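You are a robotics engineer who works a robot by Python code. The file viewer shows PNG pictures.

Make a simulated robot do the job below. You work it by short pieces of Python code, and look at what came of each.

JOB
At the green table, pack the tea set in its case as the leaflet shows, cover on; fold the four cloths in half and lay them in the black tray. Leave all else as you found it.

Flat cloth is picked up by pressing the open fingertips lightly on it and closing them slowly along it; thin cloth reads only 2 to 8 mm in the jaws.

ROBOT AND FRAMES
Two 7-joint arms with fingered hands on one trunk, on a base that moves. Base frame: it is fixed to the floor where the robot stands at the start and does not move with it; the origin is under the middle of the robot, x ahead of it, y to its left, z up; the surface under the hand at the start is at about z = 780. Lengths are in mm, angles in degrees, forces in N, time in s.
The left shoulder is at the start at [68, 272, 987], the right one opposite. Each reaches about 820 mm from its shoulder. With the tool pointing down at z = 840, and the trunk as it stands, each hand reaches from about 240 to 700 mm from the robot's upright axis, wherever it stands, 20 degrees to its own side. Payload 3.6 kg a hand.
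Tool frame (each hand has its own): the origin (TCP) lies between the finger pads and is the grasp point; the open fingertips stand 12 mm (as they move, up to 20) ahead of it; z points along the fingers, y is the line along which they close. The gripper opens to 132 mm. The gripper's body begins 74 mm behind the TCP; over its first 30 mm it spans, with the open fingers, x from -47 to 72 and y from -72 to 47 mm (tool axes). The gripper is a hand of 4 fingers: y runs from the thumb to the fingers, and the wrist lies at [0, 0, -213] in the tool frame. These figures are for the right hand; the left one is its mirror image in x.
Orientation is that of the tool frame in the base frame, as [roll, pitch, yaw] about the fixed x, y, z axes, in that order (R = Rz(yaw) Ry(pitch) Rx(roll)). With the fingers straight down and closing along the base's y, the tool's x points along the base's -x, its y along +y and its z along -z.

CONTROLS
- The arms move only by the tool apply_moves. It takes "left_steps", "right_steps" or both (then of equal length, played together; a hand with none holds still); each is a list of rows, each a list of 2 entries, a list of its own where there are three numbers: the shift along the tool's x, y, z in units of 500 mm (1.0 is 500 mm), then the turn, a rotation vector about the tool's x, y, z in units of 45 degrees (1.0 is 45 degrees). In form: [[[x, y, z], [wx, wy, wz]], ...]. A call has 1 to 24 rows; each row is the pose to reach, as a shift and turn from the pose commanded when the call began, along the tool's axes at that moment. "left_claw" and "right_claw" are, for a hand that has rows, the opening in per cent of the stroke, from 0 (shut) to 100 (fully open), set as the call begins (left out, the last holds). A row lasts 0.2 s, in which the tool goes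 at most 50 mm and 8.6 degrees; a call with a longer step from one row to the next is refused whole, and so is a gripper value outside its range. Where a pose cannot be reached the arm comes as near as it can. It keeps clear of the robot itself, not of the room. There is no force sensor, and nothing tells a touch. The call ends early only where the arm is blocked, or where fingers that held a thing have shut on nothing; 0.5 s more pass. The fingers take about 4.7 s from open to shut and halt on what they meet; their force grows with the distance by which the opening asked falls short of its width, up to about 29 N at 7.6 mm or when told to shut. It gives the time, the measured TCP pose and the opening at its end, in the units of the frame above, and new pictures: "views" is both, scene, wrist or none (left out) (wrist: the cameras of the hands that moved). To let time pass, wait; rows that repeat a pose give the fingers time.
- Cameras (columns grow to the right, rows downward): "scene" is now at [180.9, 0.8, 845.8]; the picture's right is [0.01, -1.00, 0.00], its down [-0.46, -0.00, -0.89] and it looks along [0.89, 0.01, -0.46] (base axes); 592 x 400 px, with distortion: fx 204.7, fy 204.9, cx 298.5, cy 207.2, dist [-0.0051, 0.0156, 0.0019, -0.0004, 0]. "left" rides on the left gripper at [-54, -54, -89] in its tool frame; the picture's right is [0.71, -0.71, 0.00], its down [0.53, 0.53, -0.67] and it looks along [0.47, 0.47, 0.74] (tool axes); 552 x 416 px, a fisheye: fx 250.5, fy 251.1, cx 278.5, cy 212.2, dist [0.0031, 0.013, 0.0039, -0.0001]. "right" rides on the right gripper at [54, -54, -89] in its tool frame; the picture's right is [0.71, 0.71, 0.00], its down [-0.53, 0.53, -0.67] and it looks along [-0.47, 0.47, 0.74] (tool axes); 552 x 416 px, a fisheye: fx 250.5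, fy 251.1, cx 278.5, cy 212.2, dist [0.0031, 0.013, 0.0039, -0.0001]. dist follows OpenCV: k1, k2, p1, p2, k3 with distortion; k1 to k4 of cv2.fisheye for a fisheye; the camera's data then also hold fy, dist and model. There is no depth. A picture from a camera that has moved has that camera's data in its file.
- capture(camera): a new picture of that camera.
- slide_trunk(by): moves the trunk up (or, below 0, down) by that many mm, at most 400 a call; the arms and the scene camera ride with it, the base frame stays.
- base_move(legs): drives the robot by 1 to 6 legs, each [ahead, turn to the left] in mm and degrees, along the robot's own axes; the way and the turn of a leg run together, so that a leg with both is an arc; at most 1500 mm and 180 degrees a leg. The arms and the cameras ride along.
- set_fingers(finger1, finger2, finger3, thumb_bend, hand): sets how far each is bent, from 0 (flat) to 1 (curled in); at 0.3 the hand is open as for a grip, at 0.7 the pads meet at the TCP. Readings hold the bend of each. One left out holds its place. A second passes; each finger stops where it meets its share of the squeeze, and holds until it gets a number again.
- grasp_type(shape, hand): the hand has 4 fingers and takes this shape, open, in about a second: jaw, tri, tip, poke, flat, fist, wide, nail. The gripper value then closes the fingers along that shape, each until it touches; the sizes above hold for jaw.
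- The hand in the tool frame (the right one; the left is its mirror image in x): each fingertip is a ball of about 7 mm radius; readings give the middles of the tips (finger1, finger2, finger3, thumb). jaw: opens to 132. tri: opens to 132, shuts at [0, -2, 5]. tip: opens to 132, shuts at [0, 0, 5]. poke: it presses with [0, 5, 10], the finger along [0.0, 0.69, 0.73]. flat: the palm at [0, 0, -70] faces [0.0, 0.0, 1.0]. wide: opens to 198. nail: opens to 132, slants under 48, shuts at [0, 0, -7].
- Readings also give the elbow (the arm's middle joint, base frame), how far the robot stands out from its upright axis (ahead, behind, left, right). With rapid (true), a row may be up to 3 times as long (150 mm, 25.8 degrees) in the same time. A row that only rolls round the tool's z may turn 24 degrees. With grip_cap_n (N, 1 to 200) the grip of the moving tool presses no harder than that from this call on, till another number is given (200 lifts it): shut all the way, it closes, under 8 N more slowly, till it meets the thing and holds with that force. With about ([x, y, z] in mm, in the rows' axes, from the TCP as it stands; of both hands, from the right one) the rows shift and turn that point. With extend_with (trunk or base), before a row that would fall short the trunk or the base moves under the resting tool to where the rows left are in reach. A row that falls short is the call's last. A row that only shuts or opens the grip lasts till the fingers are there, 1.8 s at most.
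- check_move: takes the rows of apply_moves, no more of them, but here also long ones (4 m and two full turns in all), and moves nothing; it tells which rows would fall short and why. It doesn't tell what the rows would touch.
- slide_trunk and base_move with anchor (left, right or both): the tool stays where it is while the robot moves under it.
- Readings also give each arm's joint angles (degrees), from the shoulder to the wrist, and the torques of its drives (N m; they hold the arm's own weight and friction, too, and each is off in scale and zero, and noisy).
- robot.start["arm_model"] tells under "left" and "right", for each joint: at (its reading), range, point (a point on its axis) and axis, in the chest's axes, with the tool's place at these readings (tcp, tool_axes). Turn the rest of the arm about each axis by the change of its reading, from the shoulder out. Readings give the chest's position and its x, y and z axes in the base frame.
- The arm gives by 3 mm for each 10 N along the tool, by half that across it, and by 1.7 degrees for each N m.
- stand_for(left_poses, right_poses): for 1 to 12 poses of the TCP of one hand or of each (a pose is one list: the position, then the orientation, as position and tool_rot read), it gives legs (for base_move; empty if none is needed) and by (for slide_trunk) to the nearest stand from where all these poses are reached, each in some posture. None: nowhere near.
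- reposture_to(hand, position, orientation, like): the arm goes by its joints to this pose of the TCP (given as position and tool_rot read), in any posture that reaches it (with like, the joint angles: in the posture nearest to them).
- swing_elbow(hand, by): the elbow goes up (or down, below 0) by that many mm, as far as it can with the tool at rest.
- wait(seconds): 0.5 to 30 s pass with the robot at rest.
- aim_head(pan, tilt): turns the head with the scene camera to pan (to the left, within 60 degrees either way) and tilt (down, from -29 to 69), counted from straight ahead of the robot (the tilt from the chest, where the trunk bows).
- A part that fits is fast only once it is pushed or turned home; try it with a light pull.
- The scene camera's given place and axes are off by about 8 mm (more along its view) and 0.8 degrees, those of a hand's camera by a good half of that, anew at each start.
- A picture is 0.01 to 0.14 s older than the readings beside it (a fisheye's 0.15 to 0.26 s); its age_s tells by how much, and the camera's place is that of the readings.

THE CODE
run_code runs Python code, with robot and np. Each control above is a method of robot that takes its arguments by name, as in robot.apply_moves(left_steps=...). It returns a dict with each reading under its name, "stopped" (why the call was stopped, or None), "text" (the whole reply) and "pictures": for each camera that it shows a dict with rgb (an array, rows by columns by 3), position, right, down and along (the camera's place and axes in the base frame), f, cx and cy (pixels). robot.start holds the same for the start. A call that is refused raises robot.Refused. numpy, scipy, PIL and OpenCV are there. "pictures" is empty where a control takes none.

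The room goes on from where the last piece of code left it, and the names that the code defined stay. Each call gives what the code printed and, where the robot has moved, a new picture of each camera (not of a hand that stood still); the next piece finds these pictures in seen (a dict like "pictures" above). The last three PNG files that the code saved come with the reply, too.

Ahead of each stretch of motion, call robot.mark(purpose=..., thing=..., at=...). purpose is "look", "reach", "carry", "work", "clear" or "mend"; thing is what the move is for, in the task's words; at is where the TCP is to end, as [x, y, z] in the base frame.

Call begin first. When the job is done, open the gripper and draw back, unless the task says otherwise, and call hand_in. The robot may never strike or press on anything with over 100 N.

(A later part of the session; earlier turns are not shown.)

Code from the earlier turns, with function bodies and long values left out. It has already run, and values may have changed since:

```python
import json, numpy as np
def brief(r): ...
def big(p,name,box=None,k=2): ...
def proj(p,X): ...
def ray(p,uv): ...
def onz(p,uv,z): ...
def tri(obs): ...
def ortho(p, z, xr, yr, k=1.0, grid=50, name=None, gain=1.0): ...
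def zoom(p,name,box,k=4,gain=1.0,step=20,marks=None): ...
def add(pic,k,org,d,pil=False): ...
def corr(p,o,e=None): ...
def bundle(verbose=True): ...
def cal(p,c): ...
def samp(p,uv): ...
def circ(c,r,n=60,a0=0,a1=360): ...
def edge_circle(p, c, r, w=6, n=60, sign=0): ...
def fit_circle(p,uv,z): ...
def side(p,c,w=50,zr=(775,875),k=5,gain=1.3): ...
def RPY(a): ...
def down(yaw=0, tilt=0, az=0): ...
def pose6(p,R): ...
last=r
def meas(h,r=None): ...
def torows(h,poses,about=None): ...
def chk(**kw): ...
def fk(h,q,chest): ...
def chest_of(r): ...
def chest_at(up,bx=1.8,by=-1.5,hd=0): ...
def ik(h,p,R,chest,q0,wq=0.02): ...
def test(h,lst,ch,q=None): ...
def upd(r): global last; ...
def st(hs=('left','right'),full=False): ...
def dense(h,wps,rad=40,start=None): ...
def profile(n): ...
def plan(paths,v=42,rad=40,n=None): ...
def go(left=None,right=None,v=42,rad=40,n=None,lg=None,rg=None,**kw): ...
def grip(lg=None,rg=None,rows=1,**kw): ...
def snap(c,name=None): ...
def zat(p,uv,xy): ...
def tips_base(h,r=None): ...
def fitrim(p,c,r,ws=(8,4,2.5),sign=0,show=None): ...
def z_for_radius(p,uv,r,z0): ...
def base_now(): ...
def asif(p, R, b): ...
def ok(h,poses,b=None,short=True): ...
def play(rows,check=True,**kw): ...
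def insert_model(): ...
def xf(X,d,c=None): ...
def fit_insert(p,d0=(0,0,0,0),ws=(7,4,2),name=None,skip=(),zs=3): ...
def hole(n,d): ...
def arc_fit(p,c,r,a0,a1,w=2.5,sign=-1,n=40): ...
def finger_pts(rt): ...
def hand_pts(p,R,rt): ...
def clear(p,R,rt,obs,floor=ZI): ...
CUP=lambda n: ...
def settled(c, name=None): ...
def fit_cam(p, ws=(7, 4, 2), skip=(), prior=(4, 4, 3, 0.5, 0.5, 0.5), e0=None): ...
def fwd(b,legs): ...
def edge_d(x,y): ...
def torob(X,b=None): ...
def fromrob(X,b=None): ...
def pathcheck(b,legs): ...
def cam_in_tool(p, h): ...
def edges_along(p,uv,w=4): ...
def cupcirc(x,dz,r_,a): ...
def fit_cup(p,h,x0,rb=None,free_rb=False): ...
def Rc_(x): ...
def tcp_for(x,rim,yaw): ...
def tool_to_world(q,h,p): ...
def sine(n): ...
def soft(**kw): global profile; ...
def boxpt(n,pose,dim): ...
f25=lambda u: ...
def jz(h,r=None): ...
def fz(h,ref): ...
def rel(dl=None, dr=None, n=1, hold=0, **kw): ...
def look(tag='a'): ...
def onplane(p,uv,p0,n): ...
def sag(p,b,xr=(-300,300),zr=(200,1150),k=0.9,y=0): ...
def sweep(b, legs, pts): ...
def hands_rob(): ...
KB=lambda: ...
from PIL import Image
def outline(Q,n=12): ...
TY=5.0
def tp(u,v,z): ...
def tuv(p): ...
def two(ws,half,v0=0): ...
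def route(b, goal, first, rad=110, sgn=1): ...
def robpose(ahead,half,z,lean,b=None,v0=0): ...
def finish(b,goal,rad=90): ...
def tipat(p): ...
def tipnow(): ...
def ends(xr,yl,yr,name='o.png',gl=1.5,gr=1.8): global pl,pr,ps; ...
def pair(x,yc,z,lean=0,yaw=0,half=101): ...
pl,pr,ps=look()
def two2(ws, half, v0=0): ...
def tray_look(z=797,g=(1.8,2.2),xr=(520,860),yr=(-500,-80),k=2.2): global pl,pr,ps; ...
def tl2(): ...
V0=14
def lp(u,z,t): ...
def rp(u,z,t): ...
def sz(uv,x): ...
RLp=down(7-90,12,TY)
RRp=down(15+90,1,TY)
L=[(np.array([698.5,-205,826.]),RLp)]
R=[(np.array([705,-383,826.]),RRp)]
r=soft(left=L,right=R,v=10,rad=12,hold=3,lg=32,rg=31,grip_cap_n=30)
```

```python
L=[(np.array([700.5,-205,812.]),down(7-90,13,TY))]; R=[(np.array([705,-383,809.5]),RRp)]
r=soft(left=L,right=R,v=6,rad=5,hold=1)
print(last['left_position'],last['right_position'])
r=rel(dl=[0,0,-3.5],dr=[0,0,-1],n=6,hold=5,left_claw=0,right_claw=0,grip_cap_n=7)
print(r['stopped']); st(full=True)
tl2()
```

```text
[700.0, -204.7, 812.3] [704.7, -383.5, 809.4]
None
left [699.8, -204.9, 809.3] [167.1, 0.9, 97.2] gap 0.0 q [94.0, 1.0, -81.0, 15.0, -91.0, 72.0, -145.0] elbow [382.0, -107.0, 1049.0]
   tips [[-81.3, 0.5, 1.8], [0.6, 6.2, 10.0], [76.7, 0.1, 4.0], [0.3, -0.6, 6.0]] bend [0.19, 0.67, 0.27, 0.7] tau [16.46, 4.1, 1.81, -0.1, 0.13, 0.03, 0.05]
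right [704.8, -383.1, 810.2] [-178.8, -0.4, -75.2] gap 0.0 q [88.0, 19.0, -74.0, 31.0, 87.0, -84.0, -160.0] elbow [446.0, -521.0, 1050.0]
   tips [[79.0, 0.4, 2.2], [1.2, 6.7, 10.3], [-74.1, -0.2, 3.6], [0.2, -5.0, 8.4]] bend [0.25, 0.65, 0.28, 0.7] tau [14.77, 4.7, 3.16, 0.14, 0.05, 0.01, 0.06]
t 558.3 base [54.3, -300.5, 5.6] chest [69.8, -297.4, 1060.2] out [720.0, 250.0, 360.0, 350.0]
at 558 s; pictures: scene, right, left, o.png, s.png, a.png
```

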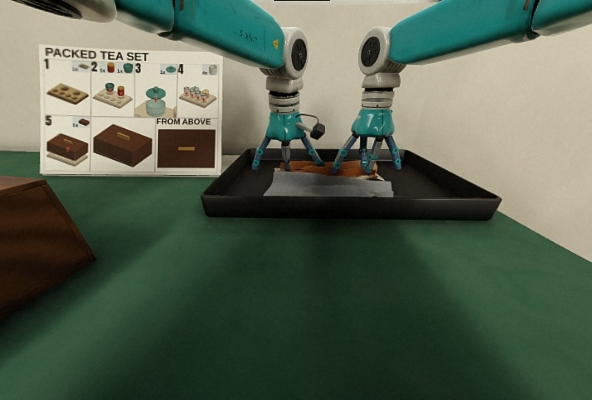

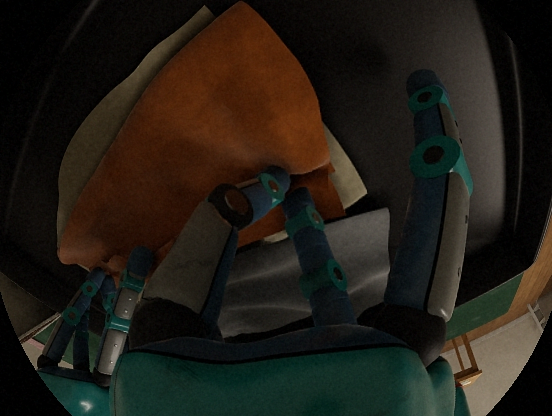

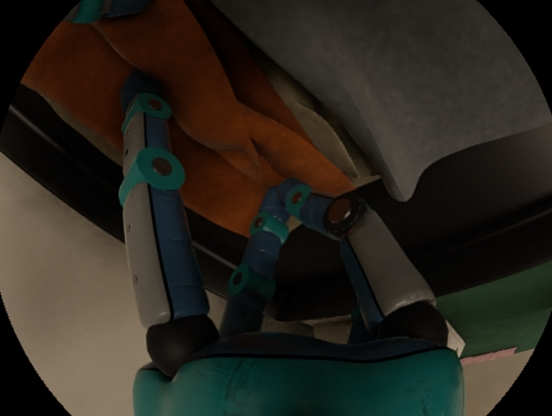

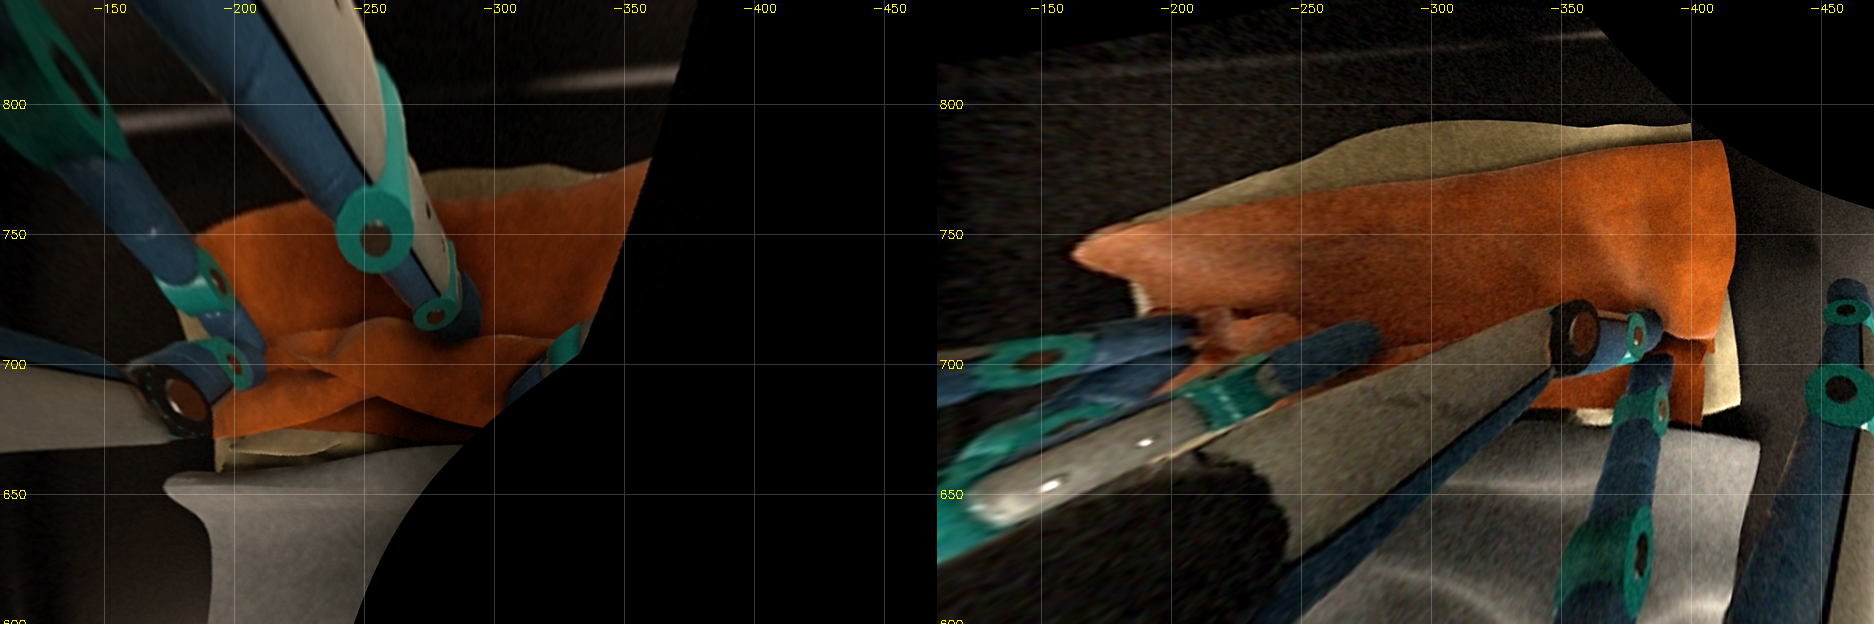

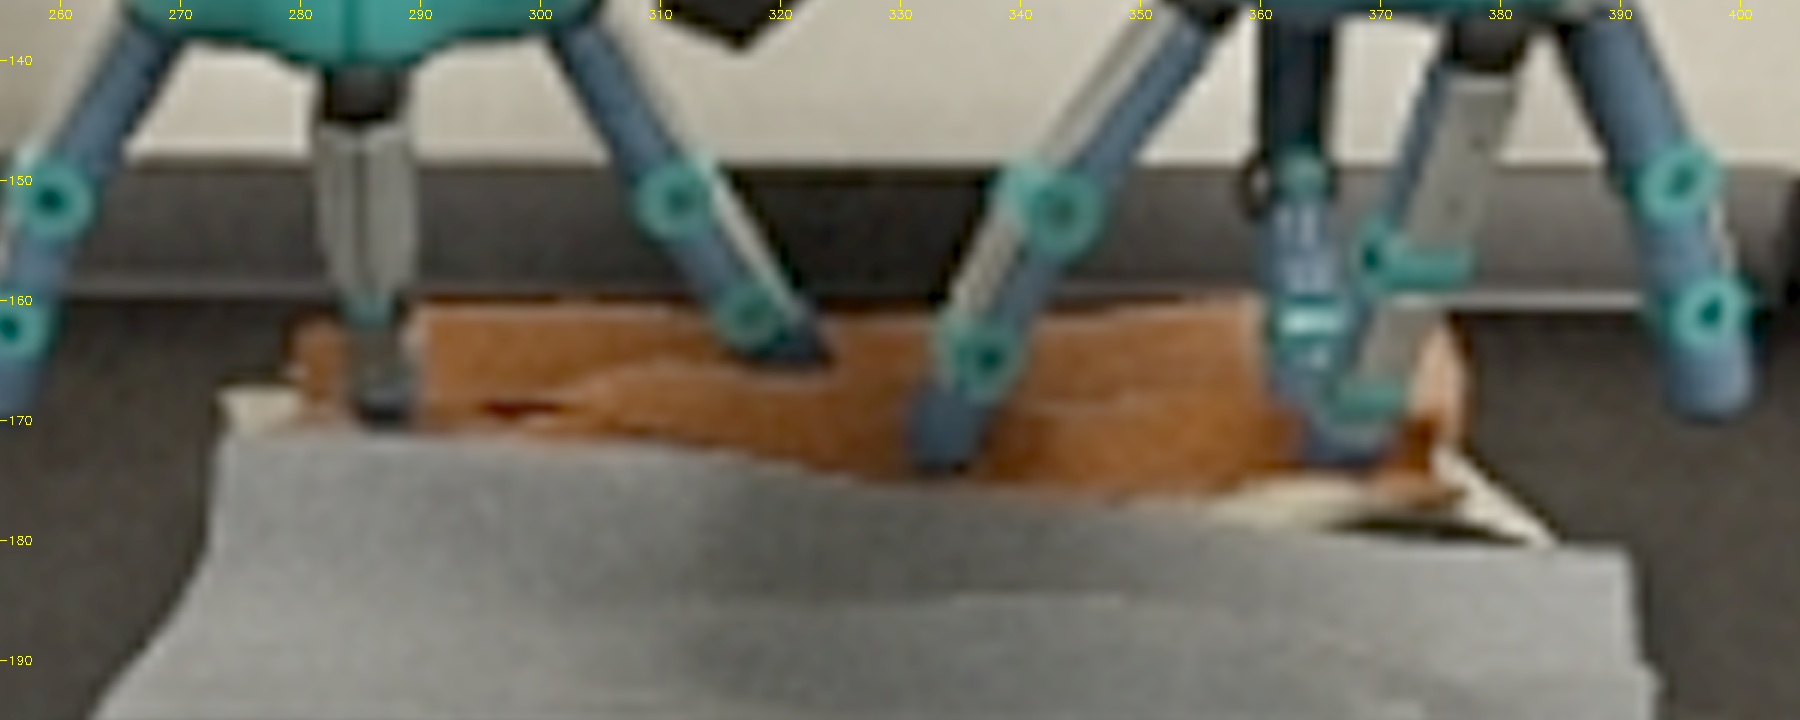

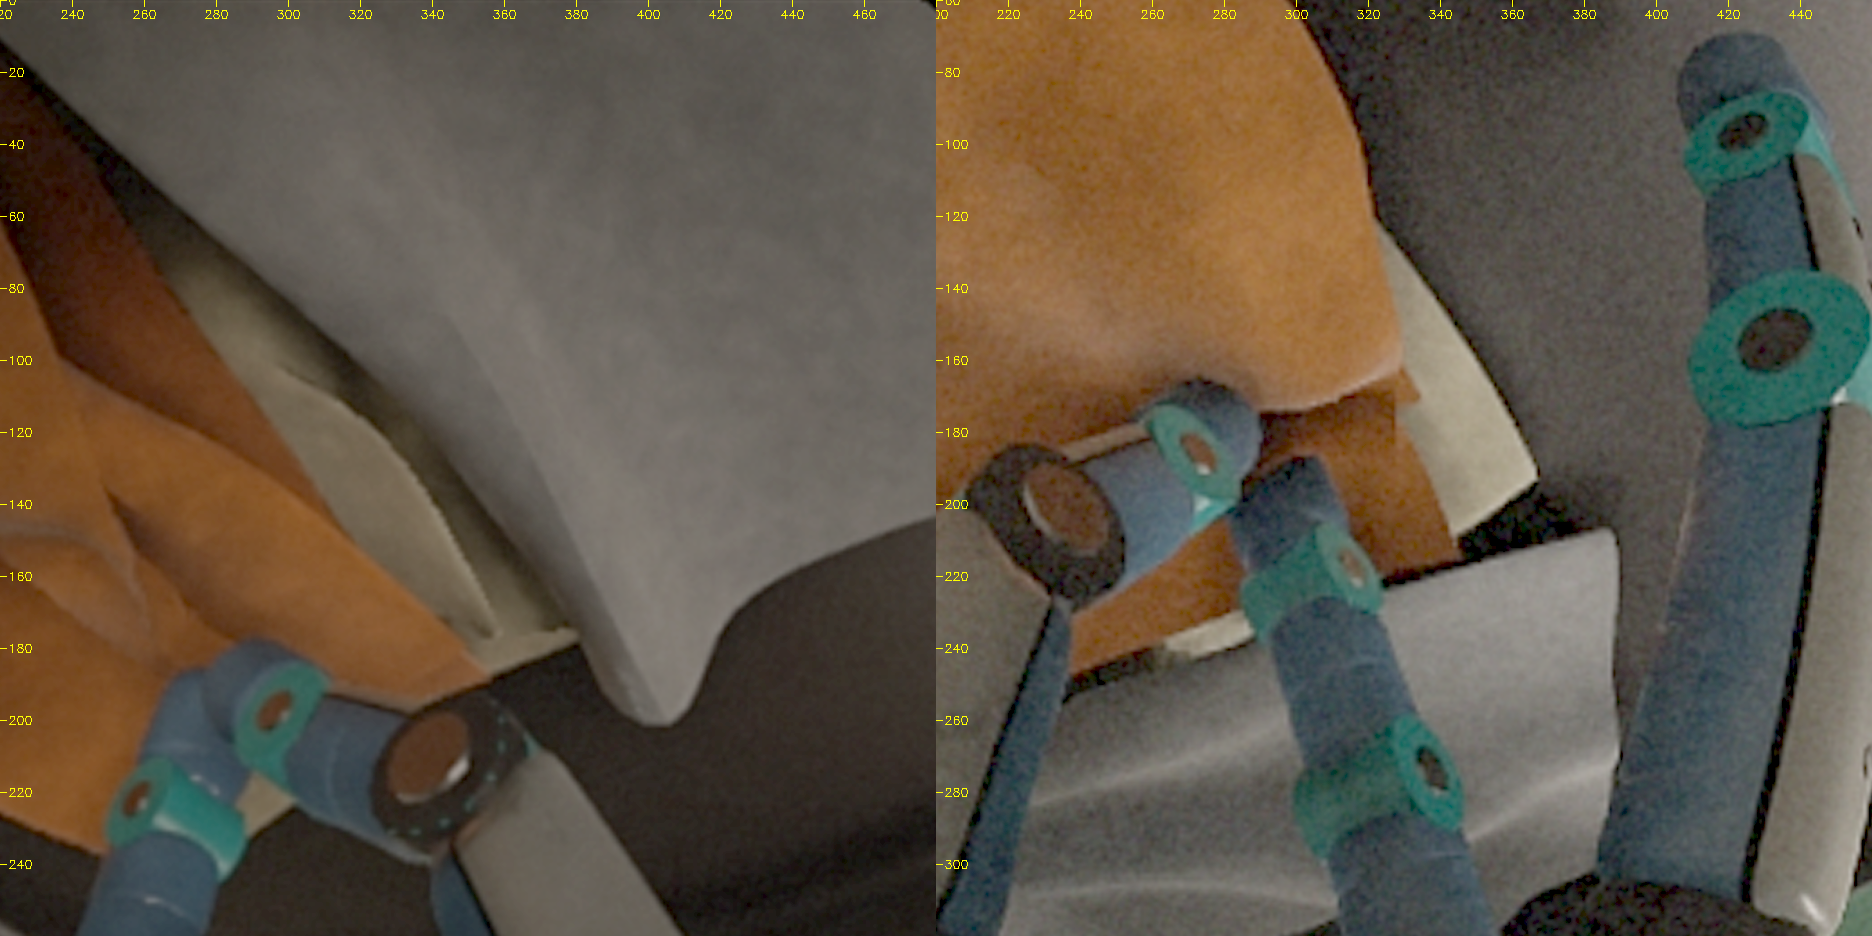

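```python
L=[(np.array([695,-205,845.]),down(7-90,13,TY))]; R=[(np.array([700,-383,845.]),RRp)]
r=soft(left=L,right=R,v=8,rad=5,hold=2)
print(r['stopped']); st(full=True)
tray_look(z=800,xr=(600,840),yr=(-470,-110),k=2.6)
zoom(ps,'s.png',(255,135,405,195),12,1.6,step=10)
Image.fromarray(np.hstack([zoom(pl,None,(100,0,400,280),3.2,1.9),zoom(pr,None,(80,20,380,300),3.2,2.2)])).save('a.png')
```

```text
None
left [695.6, -205.0, 843.9] [167.2, 0.3, 96.6] gap 0.0 q [96.0, 8.0, -81.0, 28.0, -91.0, 76.0, -139.0] elbow [390.0, -78.0, 1072.0]
   tips [[-94.8, -0.2, -7.9], [0.1, 7.2, 6.8], [93.2, -0.2, -6.7], [0.6, -3.5, 4.9]] bend [0.07, 0.69, 0.09, 0.7] tau [17.15, 4.38, 2.73, -0.65, -0.03, -0.08, 0.07]
right [700.5, -383.2, 843.3] [-179.5, 0.0, -74.8] gap 0.0 q [90.0, 22.0, -72.0, 35.0, 88.0, -88.0, -159.0] elbow [448.0, -531.0, 1066.0]
   tips [[79.0, 0.4, 2.2], [1.2, 6.7, 10.3], [-74.1, -0.2, 3.6], [0.2, -5.0, 8.4]] bend [0.25, 0.65, 0.28, 0.7] tau [16.32, 4.91, 3.8, 0.23, 0.04, 0.04, 0.06]
t 560.6 base [54.3, -300.5, 5.6] chest [70.1, -297.5, 1060.2] out [720.0, 250.0, 350.0, 350.0]
at 561 s; pictures: scene, right, left, o.png, s.png, a.png
```

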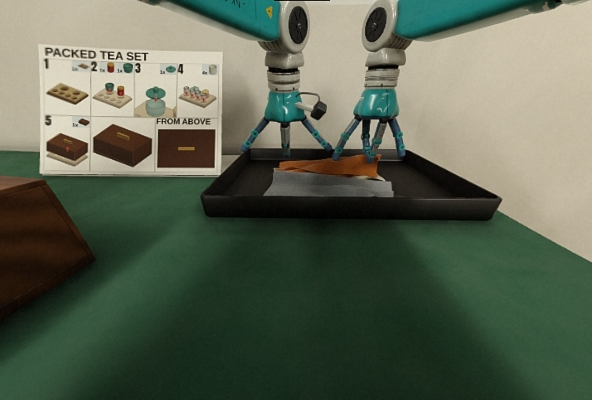

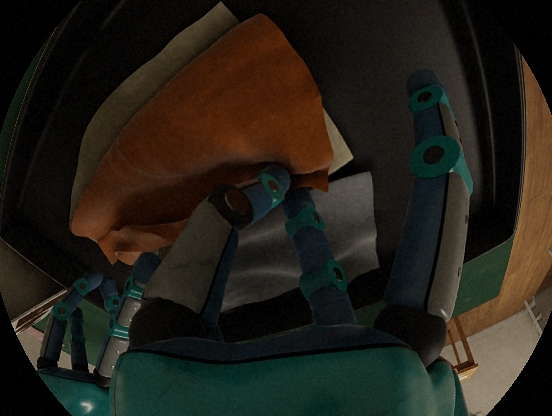

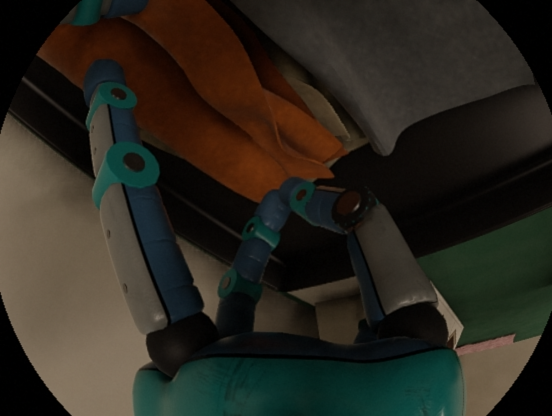

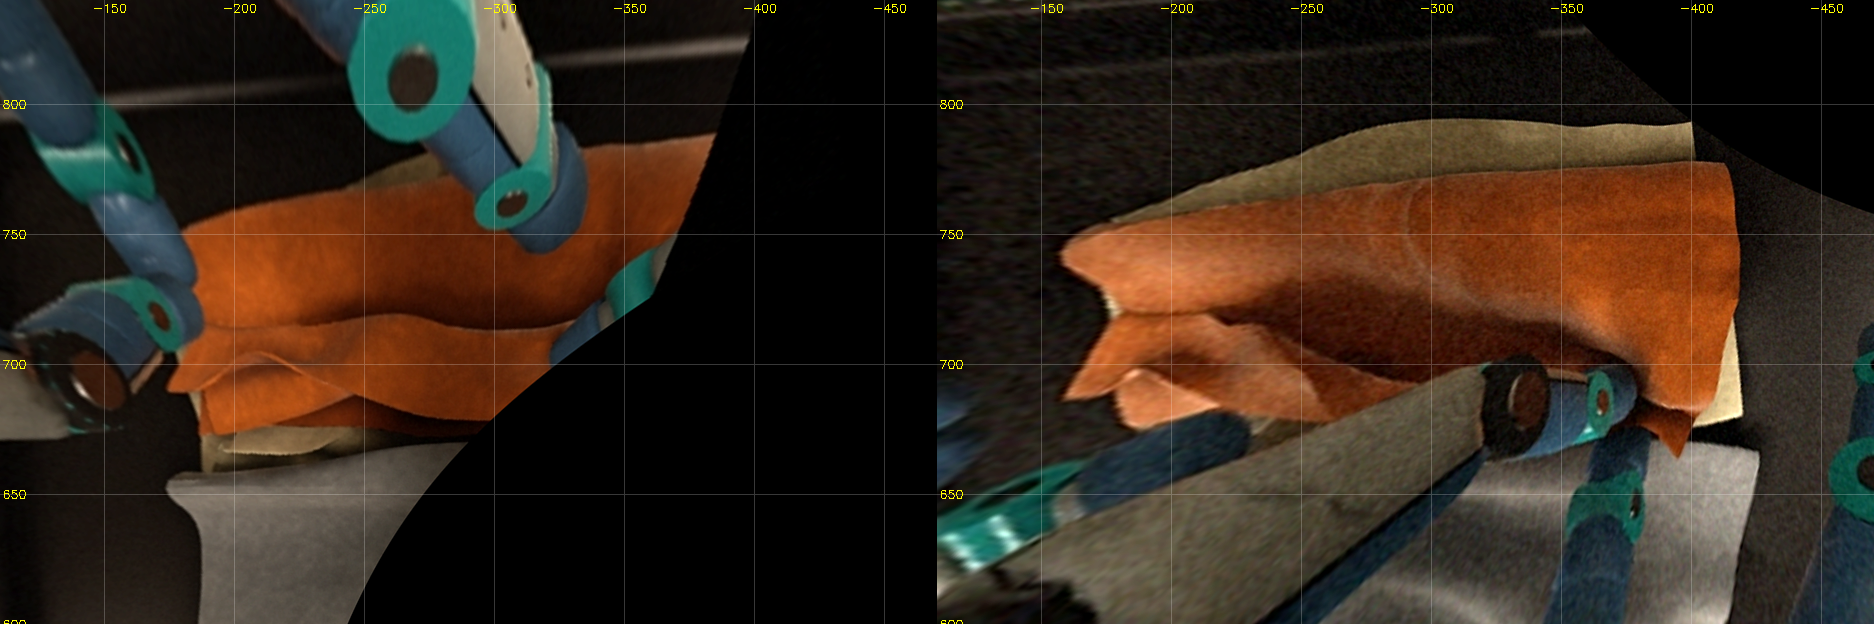

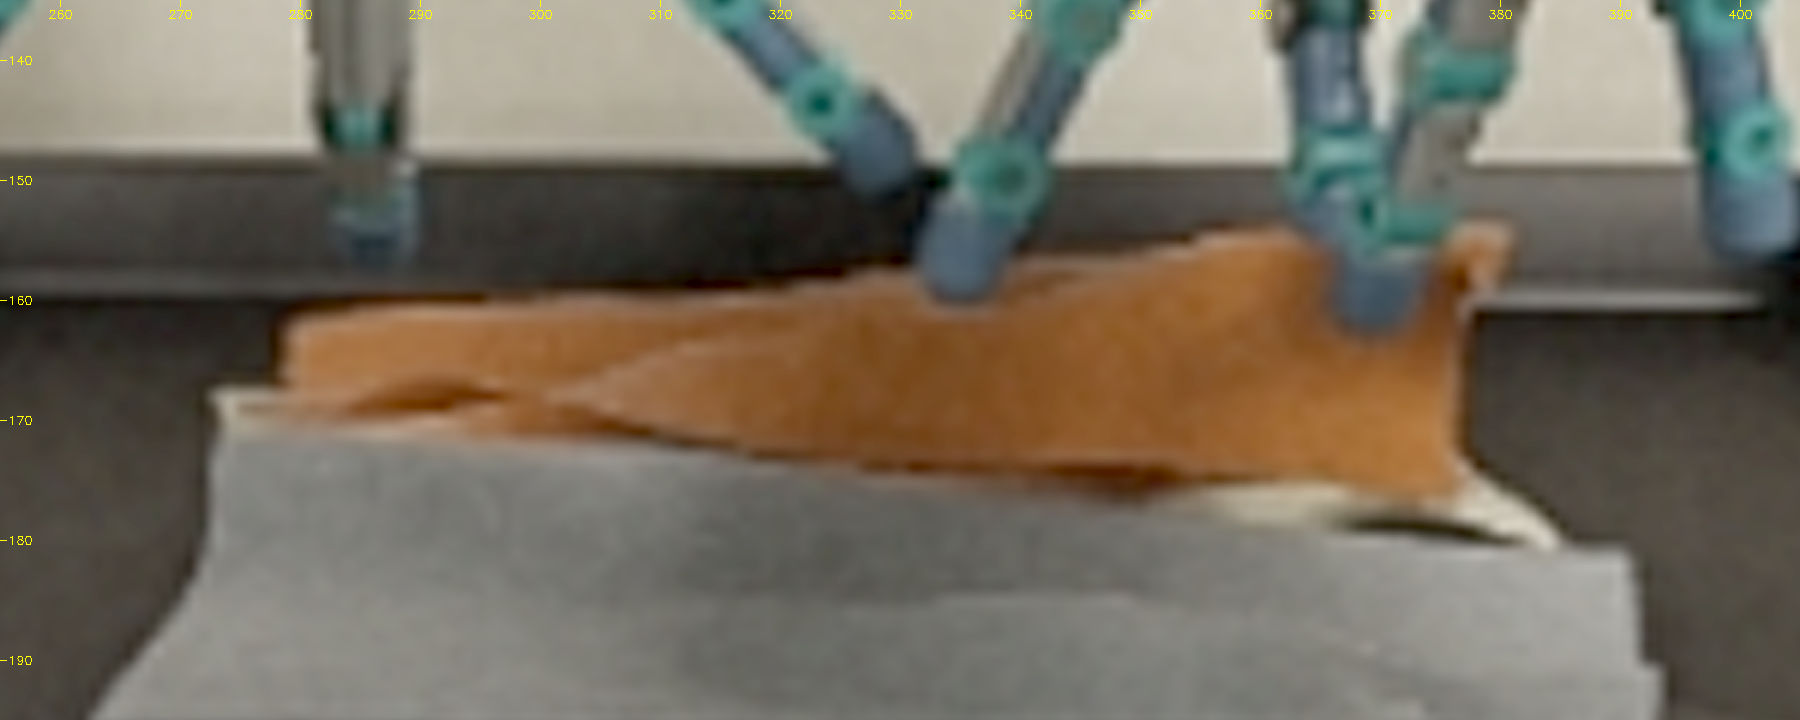

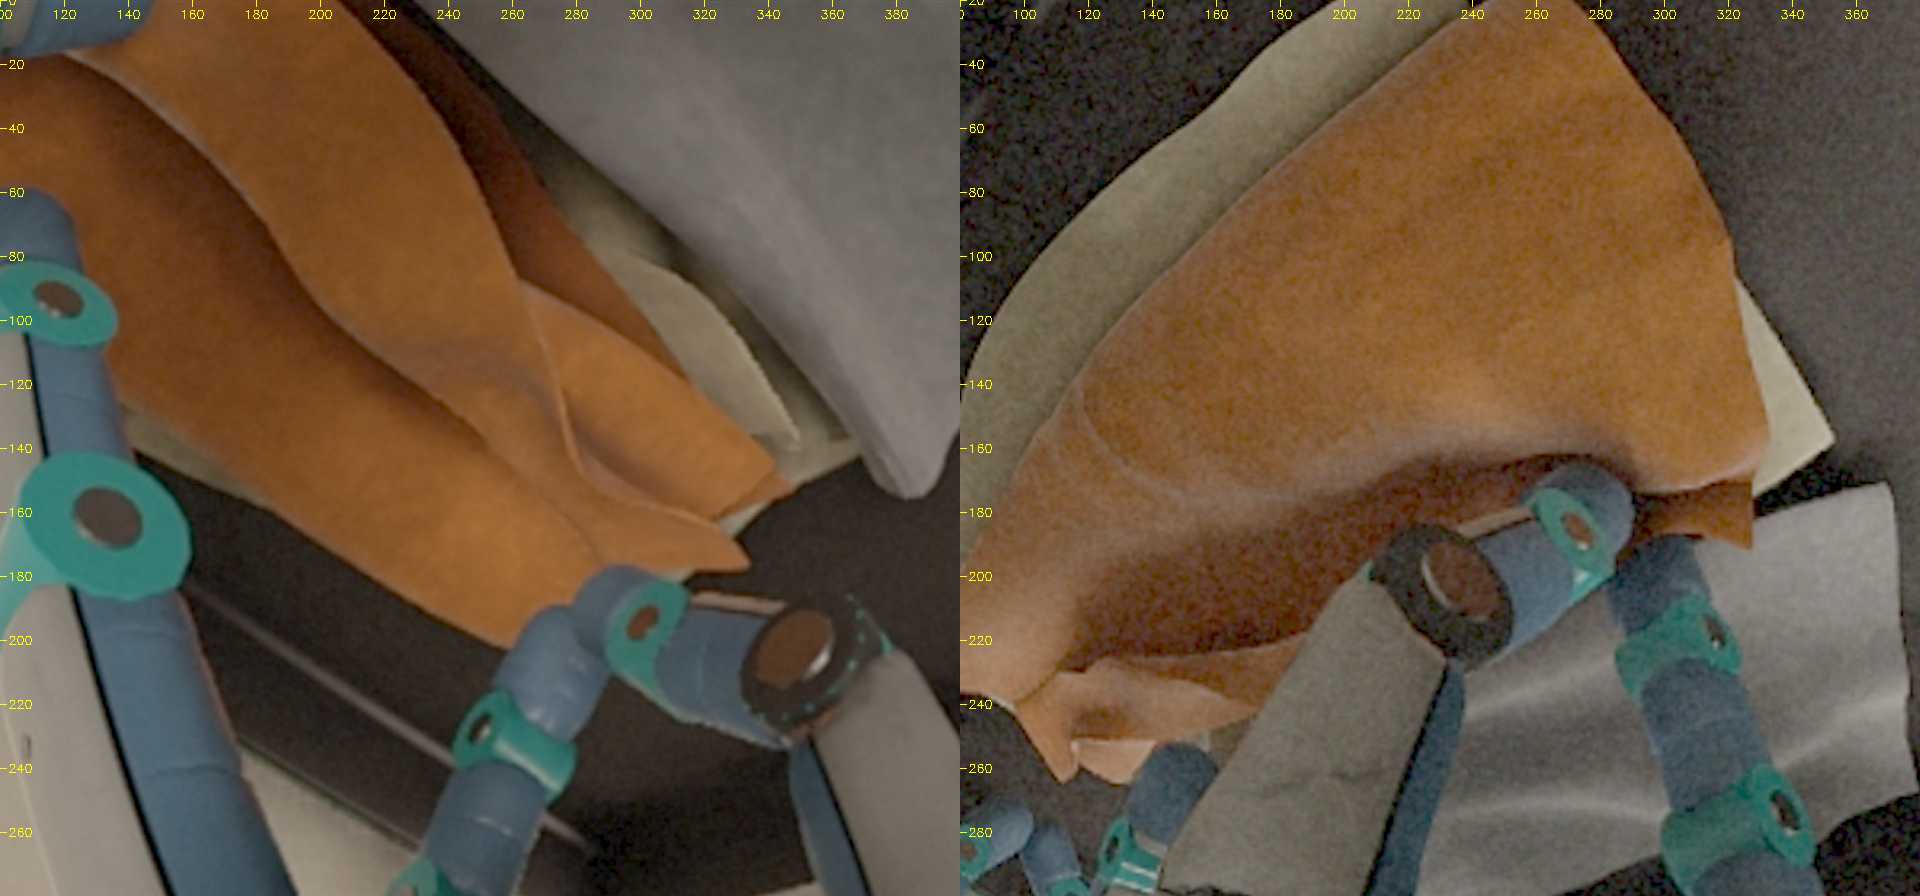

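```python
L=[(np.array([690,-205,850.]),down(7-90,11,TY))]; R=[(np.array([672,-392,885.]),down(8+90,0,TY))]
r=soft(left=L,right=R,v=9,rad=5,hold=3,lg=36)
print(r['stopped']); st(full=True)
def tl3():
    tray_look(z=800,xr=(600,840),yr=(-470,-110),k=2.6)
    zoom(ps,'s.png',(255,125,405,195),12,1.6,step=10)
    Image.fromarray(np.hstack([zoom(pl,None,(100,0,400,280),3.2,1.9),zoom(pr,None,(80,20,380,300),3.2,2.2)])).save('a.png')
tl3()
```

```text
None
left [689.3, -205.2, 850.4] [169.0, 0.3, 97.1] gap 37.1 q [97.0, 8.0, -80.0, 28.0, -90.0, 78.0, -139.0] elbow [391.0, -76.0, 1076.0]
   tips [[-91.3, -0.1, -5.7], [0.1, 25.2, 4.9], [89.6, 0.1, -4.1], [0.1, -25.0, 5.4]] bend [0.09, 0.59, 0.11, 0.58] tau [16.84, 5.24, 2.69, -0.37, -0.06, 0.0, 0.08]
right [671.4, -392.2, 885.2] [-179.8, 0.3, -81.7] gap 0.0 q [92.0, 32.0, -73.0, 54.0, 92.0, -91.0, -142.0] elbow [450.0, -582.0, 1091.0]
   tips [[79.0, 0.4, 2.2], [1.2, 6.7, 10.3], [-74.1, -0.2, 3.6], [0.2, -5.0, 8.4]] bend [0.25, 0.65, 0.28, 0.7] tau [15.9, 4.76, 5.04, -0.25, 0.04, 0.02, 0.02]
t 563.1 base [54.3, -300.5, 5.6] chest [70.5, -297.2, 1058.5] out [690.0, 250.0, 350.0, 390.0]
at 563 s; pictures: scene, right, left, o.png, s.png, a.png
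```

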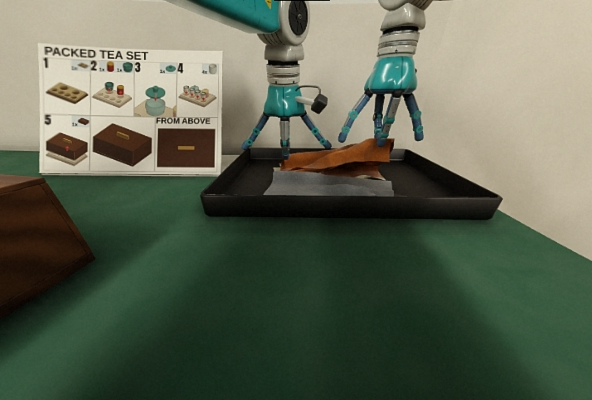

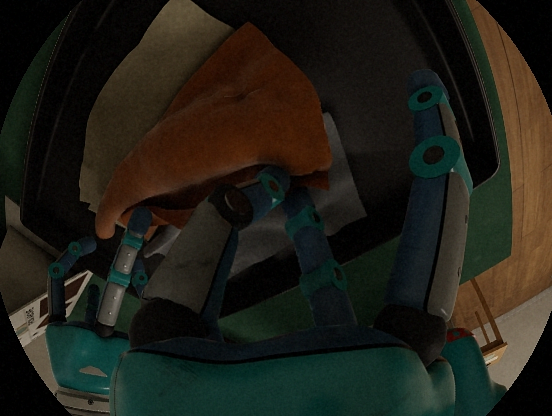

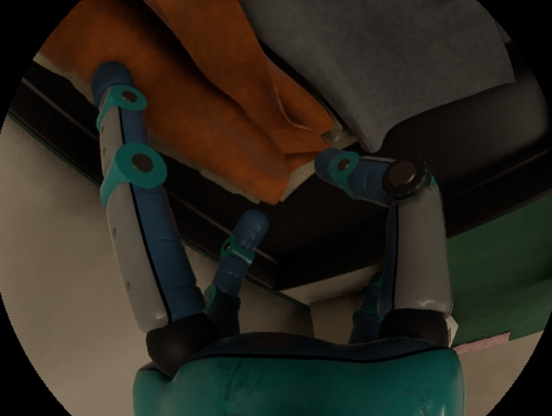

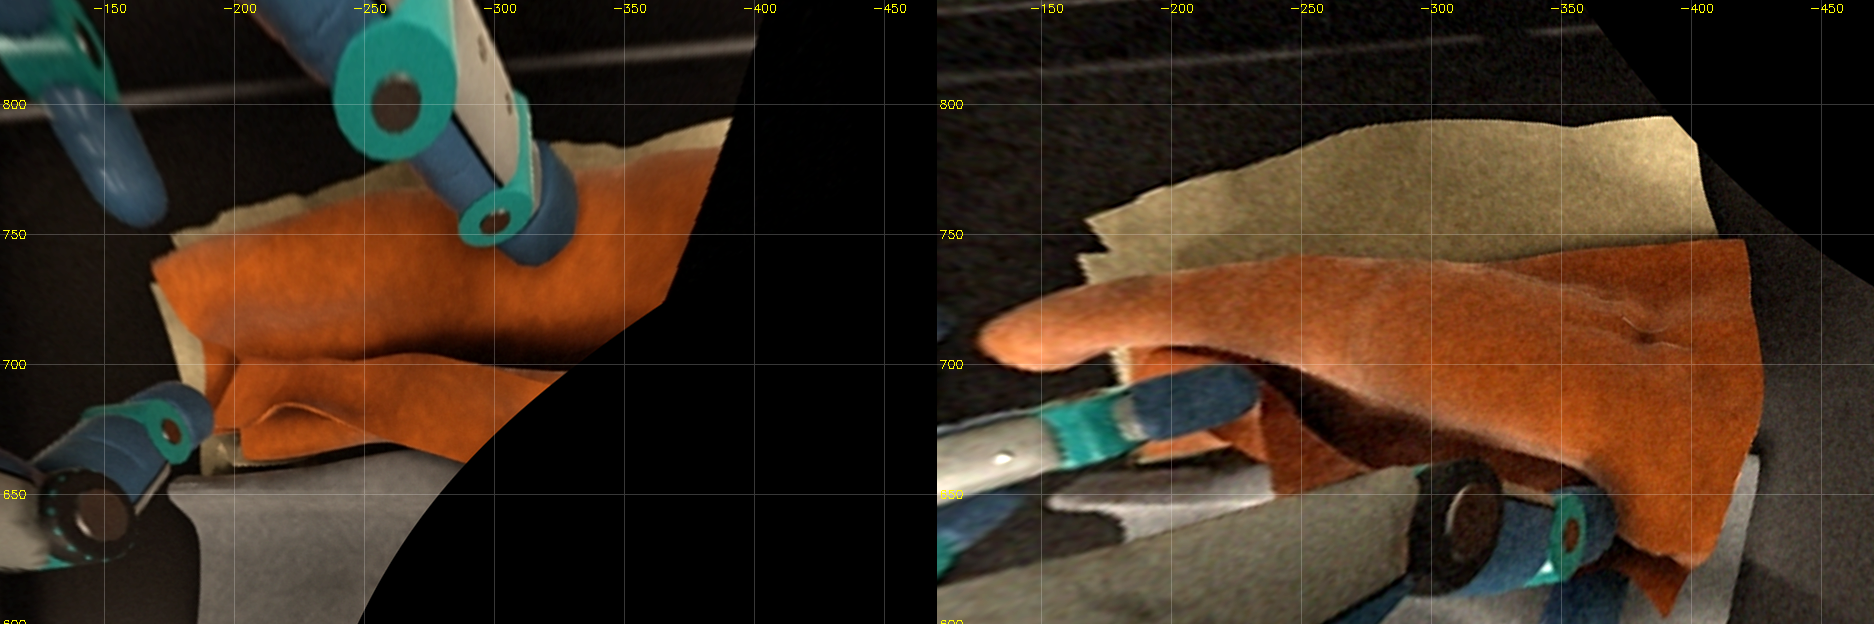

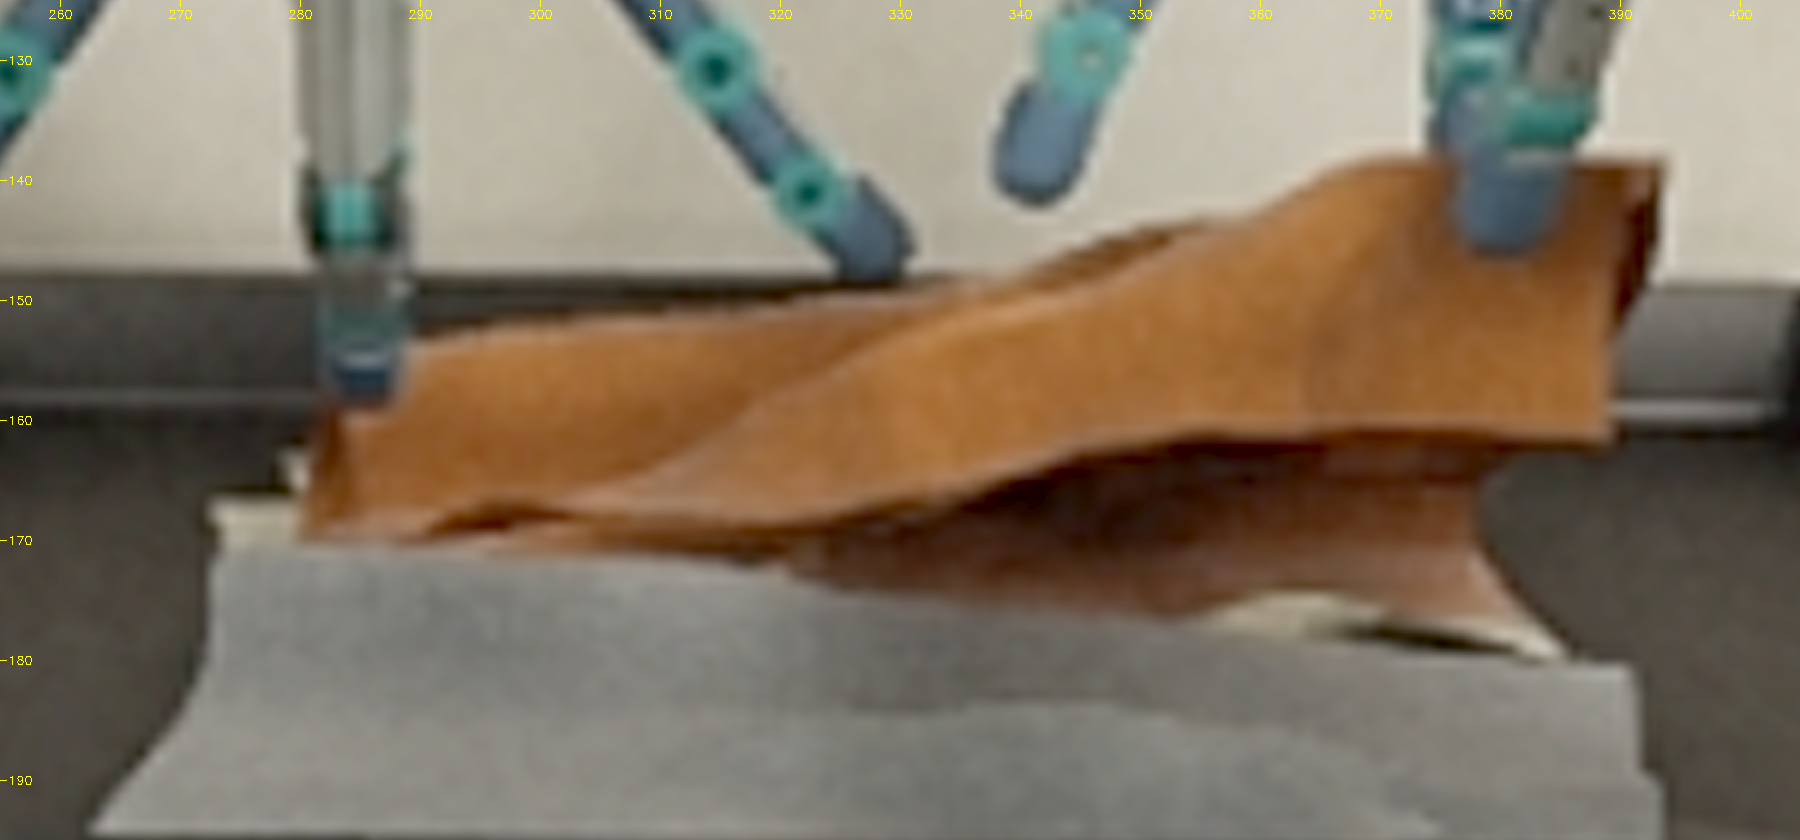

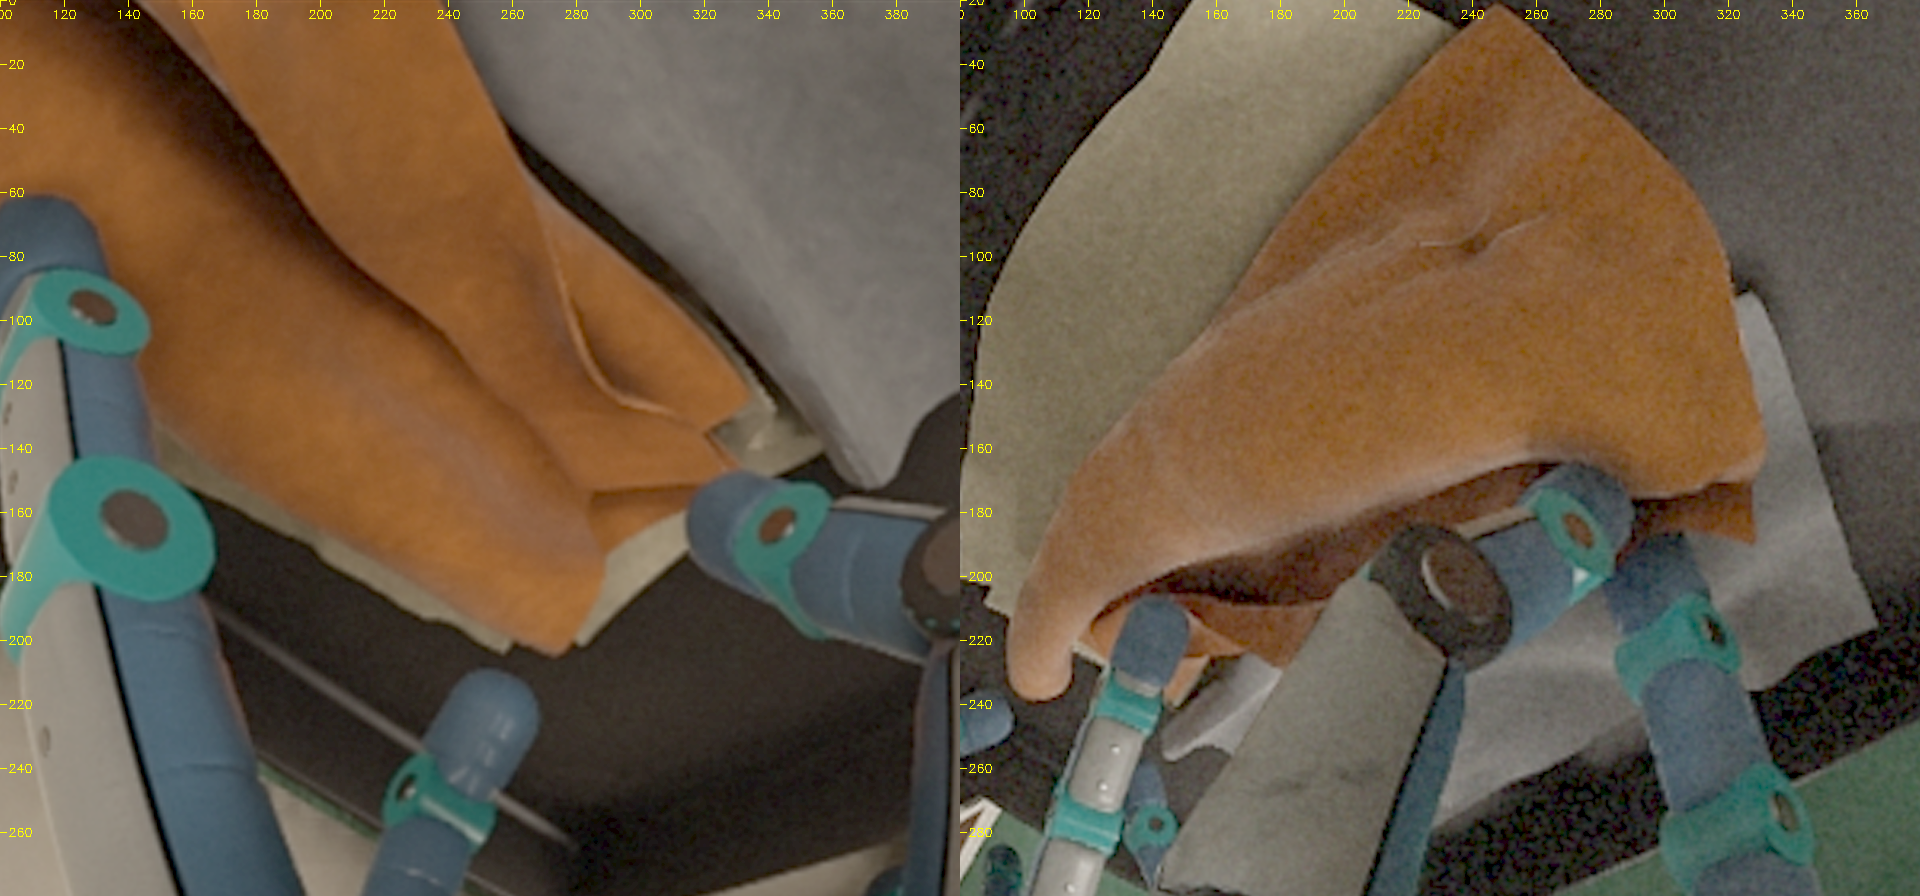

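```python
for t in (3,4,5,6,7,8):
    print(t,ok('left',[(np.array([677,-223,803.]),down(5-90,t,TY))])[:30])
r=upd(robot.set_fingers(finger1=0.02,finger2=0.53,thumb_bend=0.68,hand='left'))
st(('left',),True)
```

```text
3 left hand would fall short: ro
4 left hand would fall short: ro
5 left hand would fall short: ro
6 left hand would fall short: ro
7 left hand would fall short: ro
8 every row is in reach
left [689.5, -204.9, 850.2] [169.0, 0.3, 97.1] gap 78.1 q [97.0, 8.0, -80.0, 28.0, -90.0, 78.0, -139.0] elbow [391.0, -76.0, 1076.0]
   tips [[-90.9, 0.1, -4.7], [0.1, 33.7, 5.4], [89.6, 0.1, -4.1], [-0.2, -14.5, 7.0]] bend [0.11, 0.54, 0.11, 0.67] tau [17.48, 4.77, 2.98, -0.54, -0.04, -0.09, 0.06]
t 564.4 base [54.3, -300.5, 5.6] chest [70.5, -297.4, 1058.5] out [700.0, 250.0, 350.0, 390.0]
at 564 s; pictures: scene, left
```

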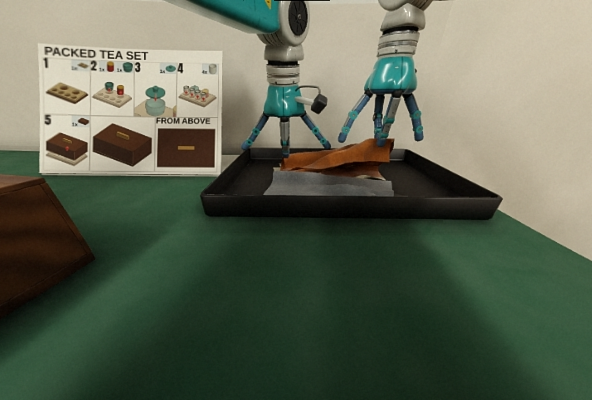

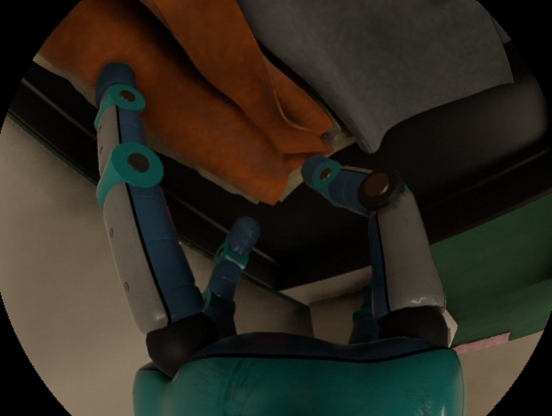

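```python
r=upd(robot.set_fingers(finger2=0.48,thumb_bend=0.77,hand='left'))
for t in (3,4,5,6,7,8):
    if 'every' in ok('left',[(np.array([668,-223,802.]),down(5-90,t,TY))]): break
print('lean',t); RLp=down(5-90,t+0.5,TY)
r=soft(left=[(np.array([668,-223,828.]),RLp)],v=10,rad=5,hold=3)
st(('left',),True)
def tipsW(h):
    p,R=meas(h); return [np.round(p+R.apply(t),1).tolist() for t in last[h+'_fingertips']]
print(tipsW('left'))
tl3()
```

```text
lean 6
left [668.9, -223.1, 828.0] [173.2, 0.3, 95.1] gap 76.7 q [96.0, 5.0, -80.0, 27.0, -89.0, 80.0, -140.0] elbow [388.0, -88.0, 1064.0]
   tips [[-92.0, -0.1, -5.2], [-0.4, 43.3, 5.1], [89.6, 0.1, -4.1], [-0.1, 2.5, -0.5]] bend [0.1, 0.48, 0.11, 0.77] tau [17.15, 4.49, 2.61, -0.48, -0.01, -0.02, 0.03]
t 567.5 base [54.3, -300.5, 5.6] chest [70.5, -297.4, 1058.5] out [680.0, 250.0, 350.0, 390.0]
[[676.4, -314.8, 833.6], [712.4, -219.6, 828.1], [660.5, -133.9, 831.6], [671.3, -223.0, 828.8]]
at 568 s; pictures: scene, left, o.png, s.png, a.png
```

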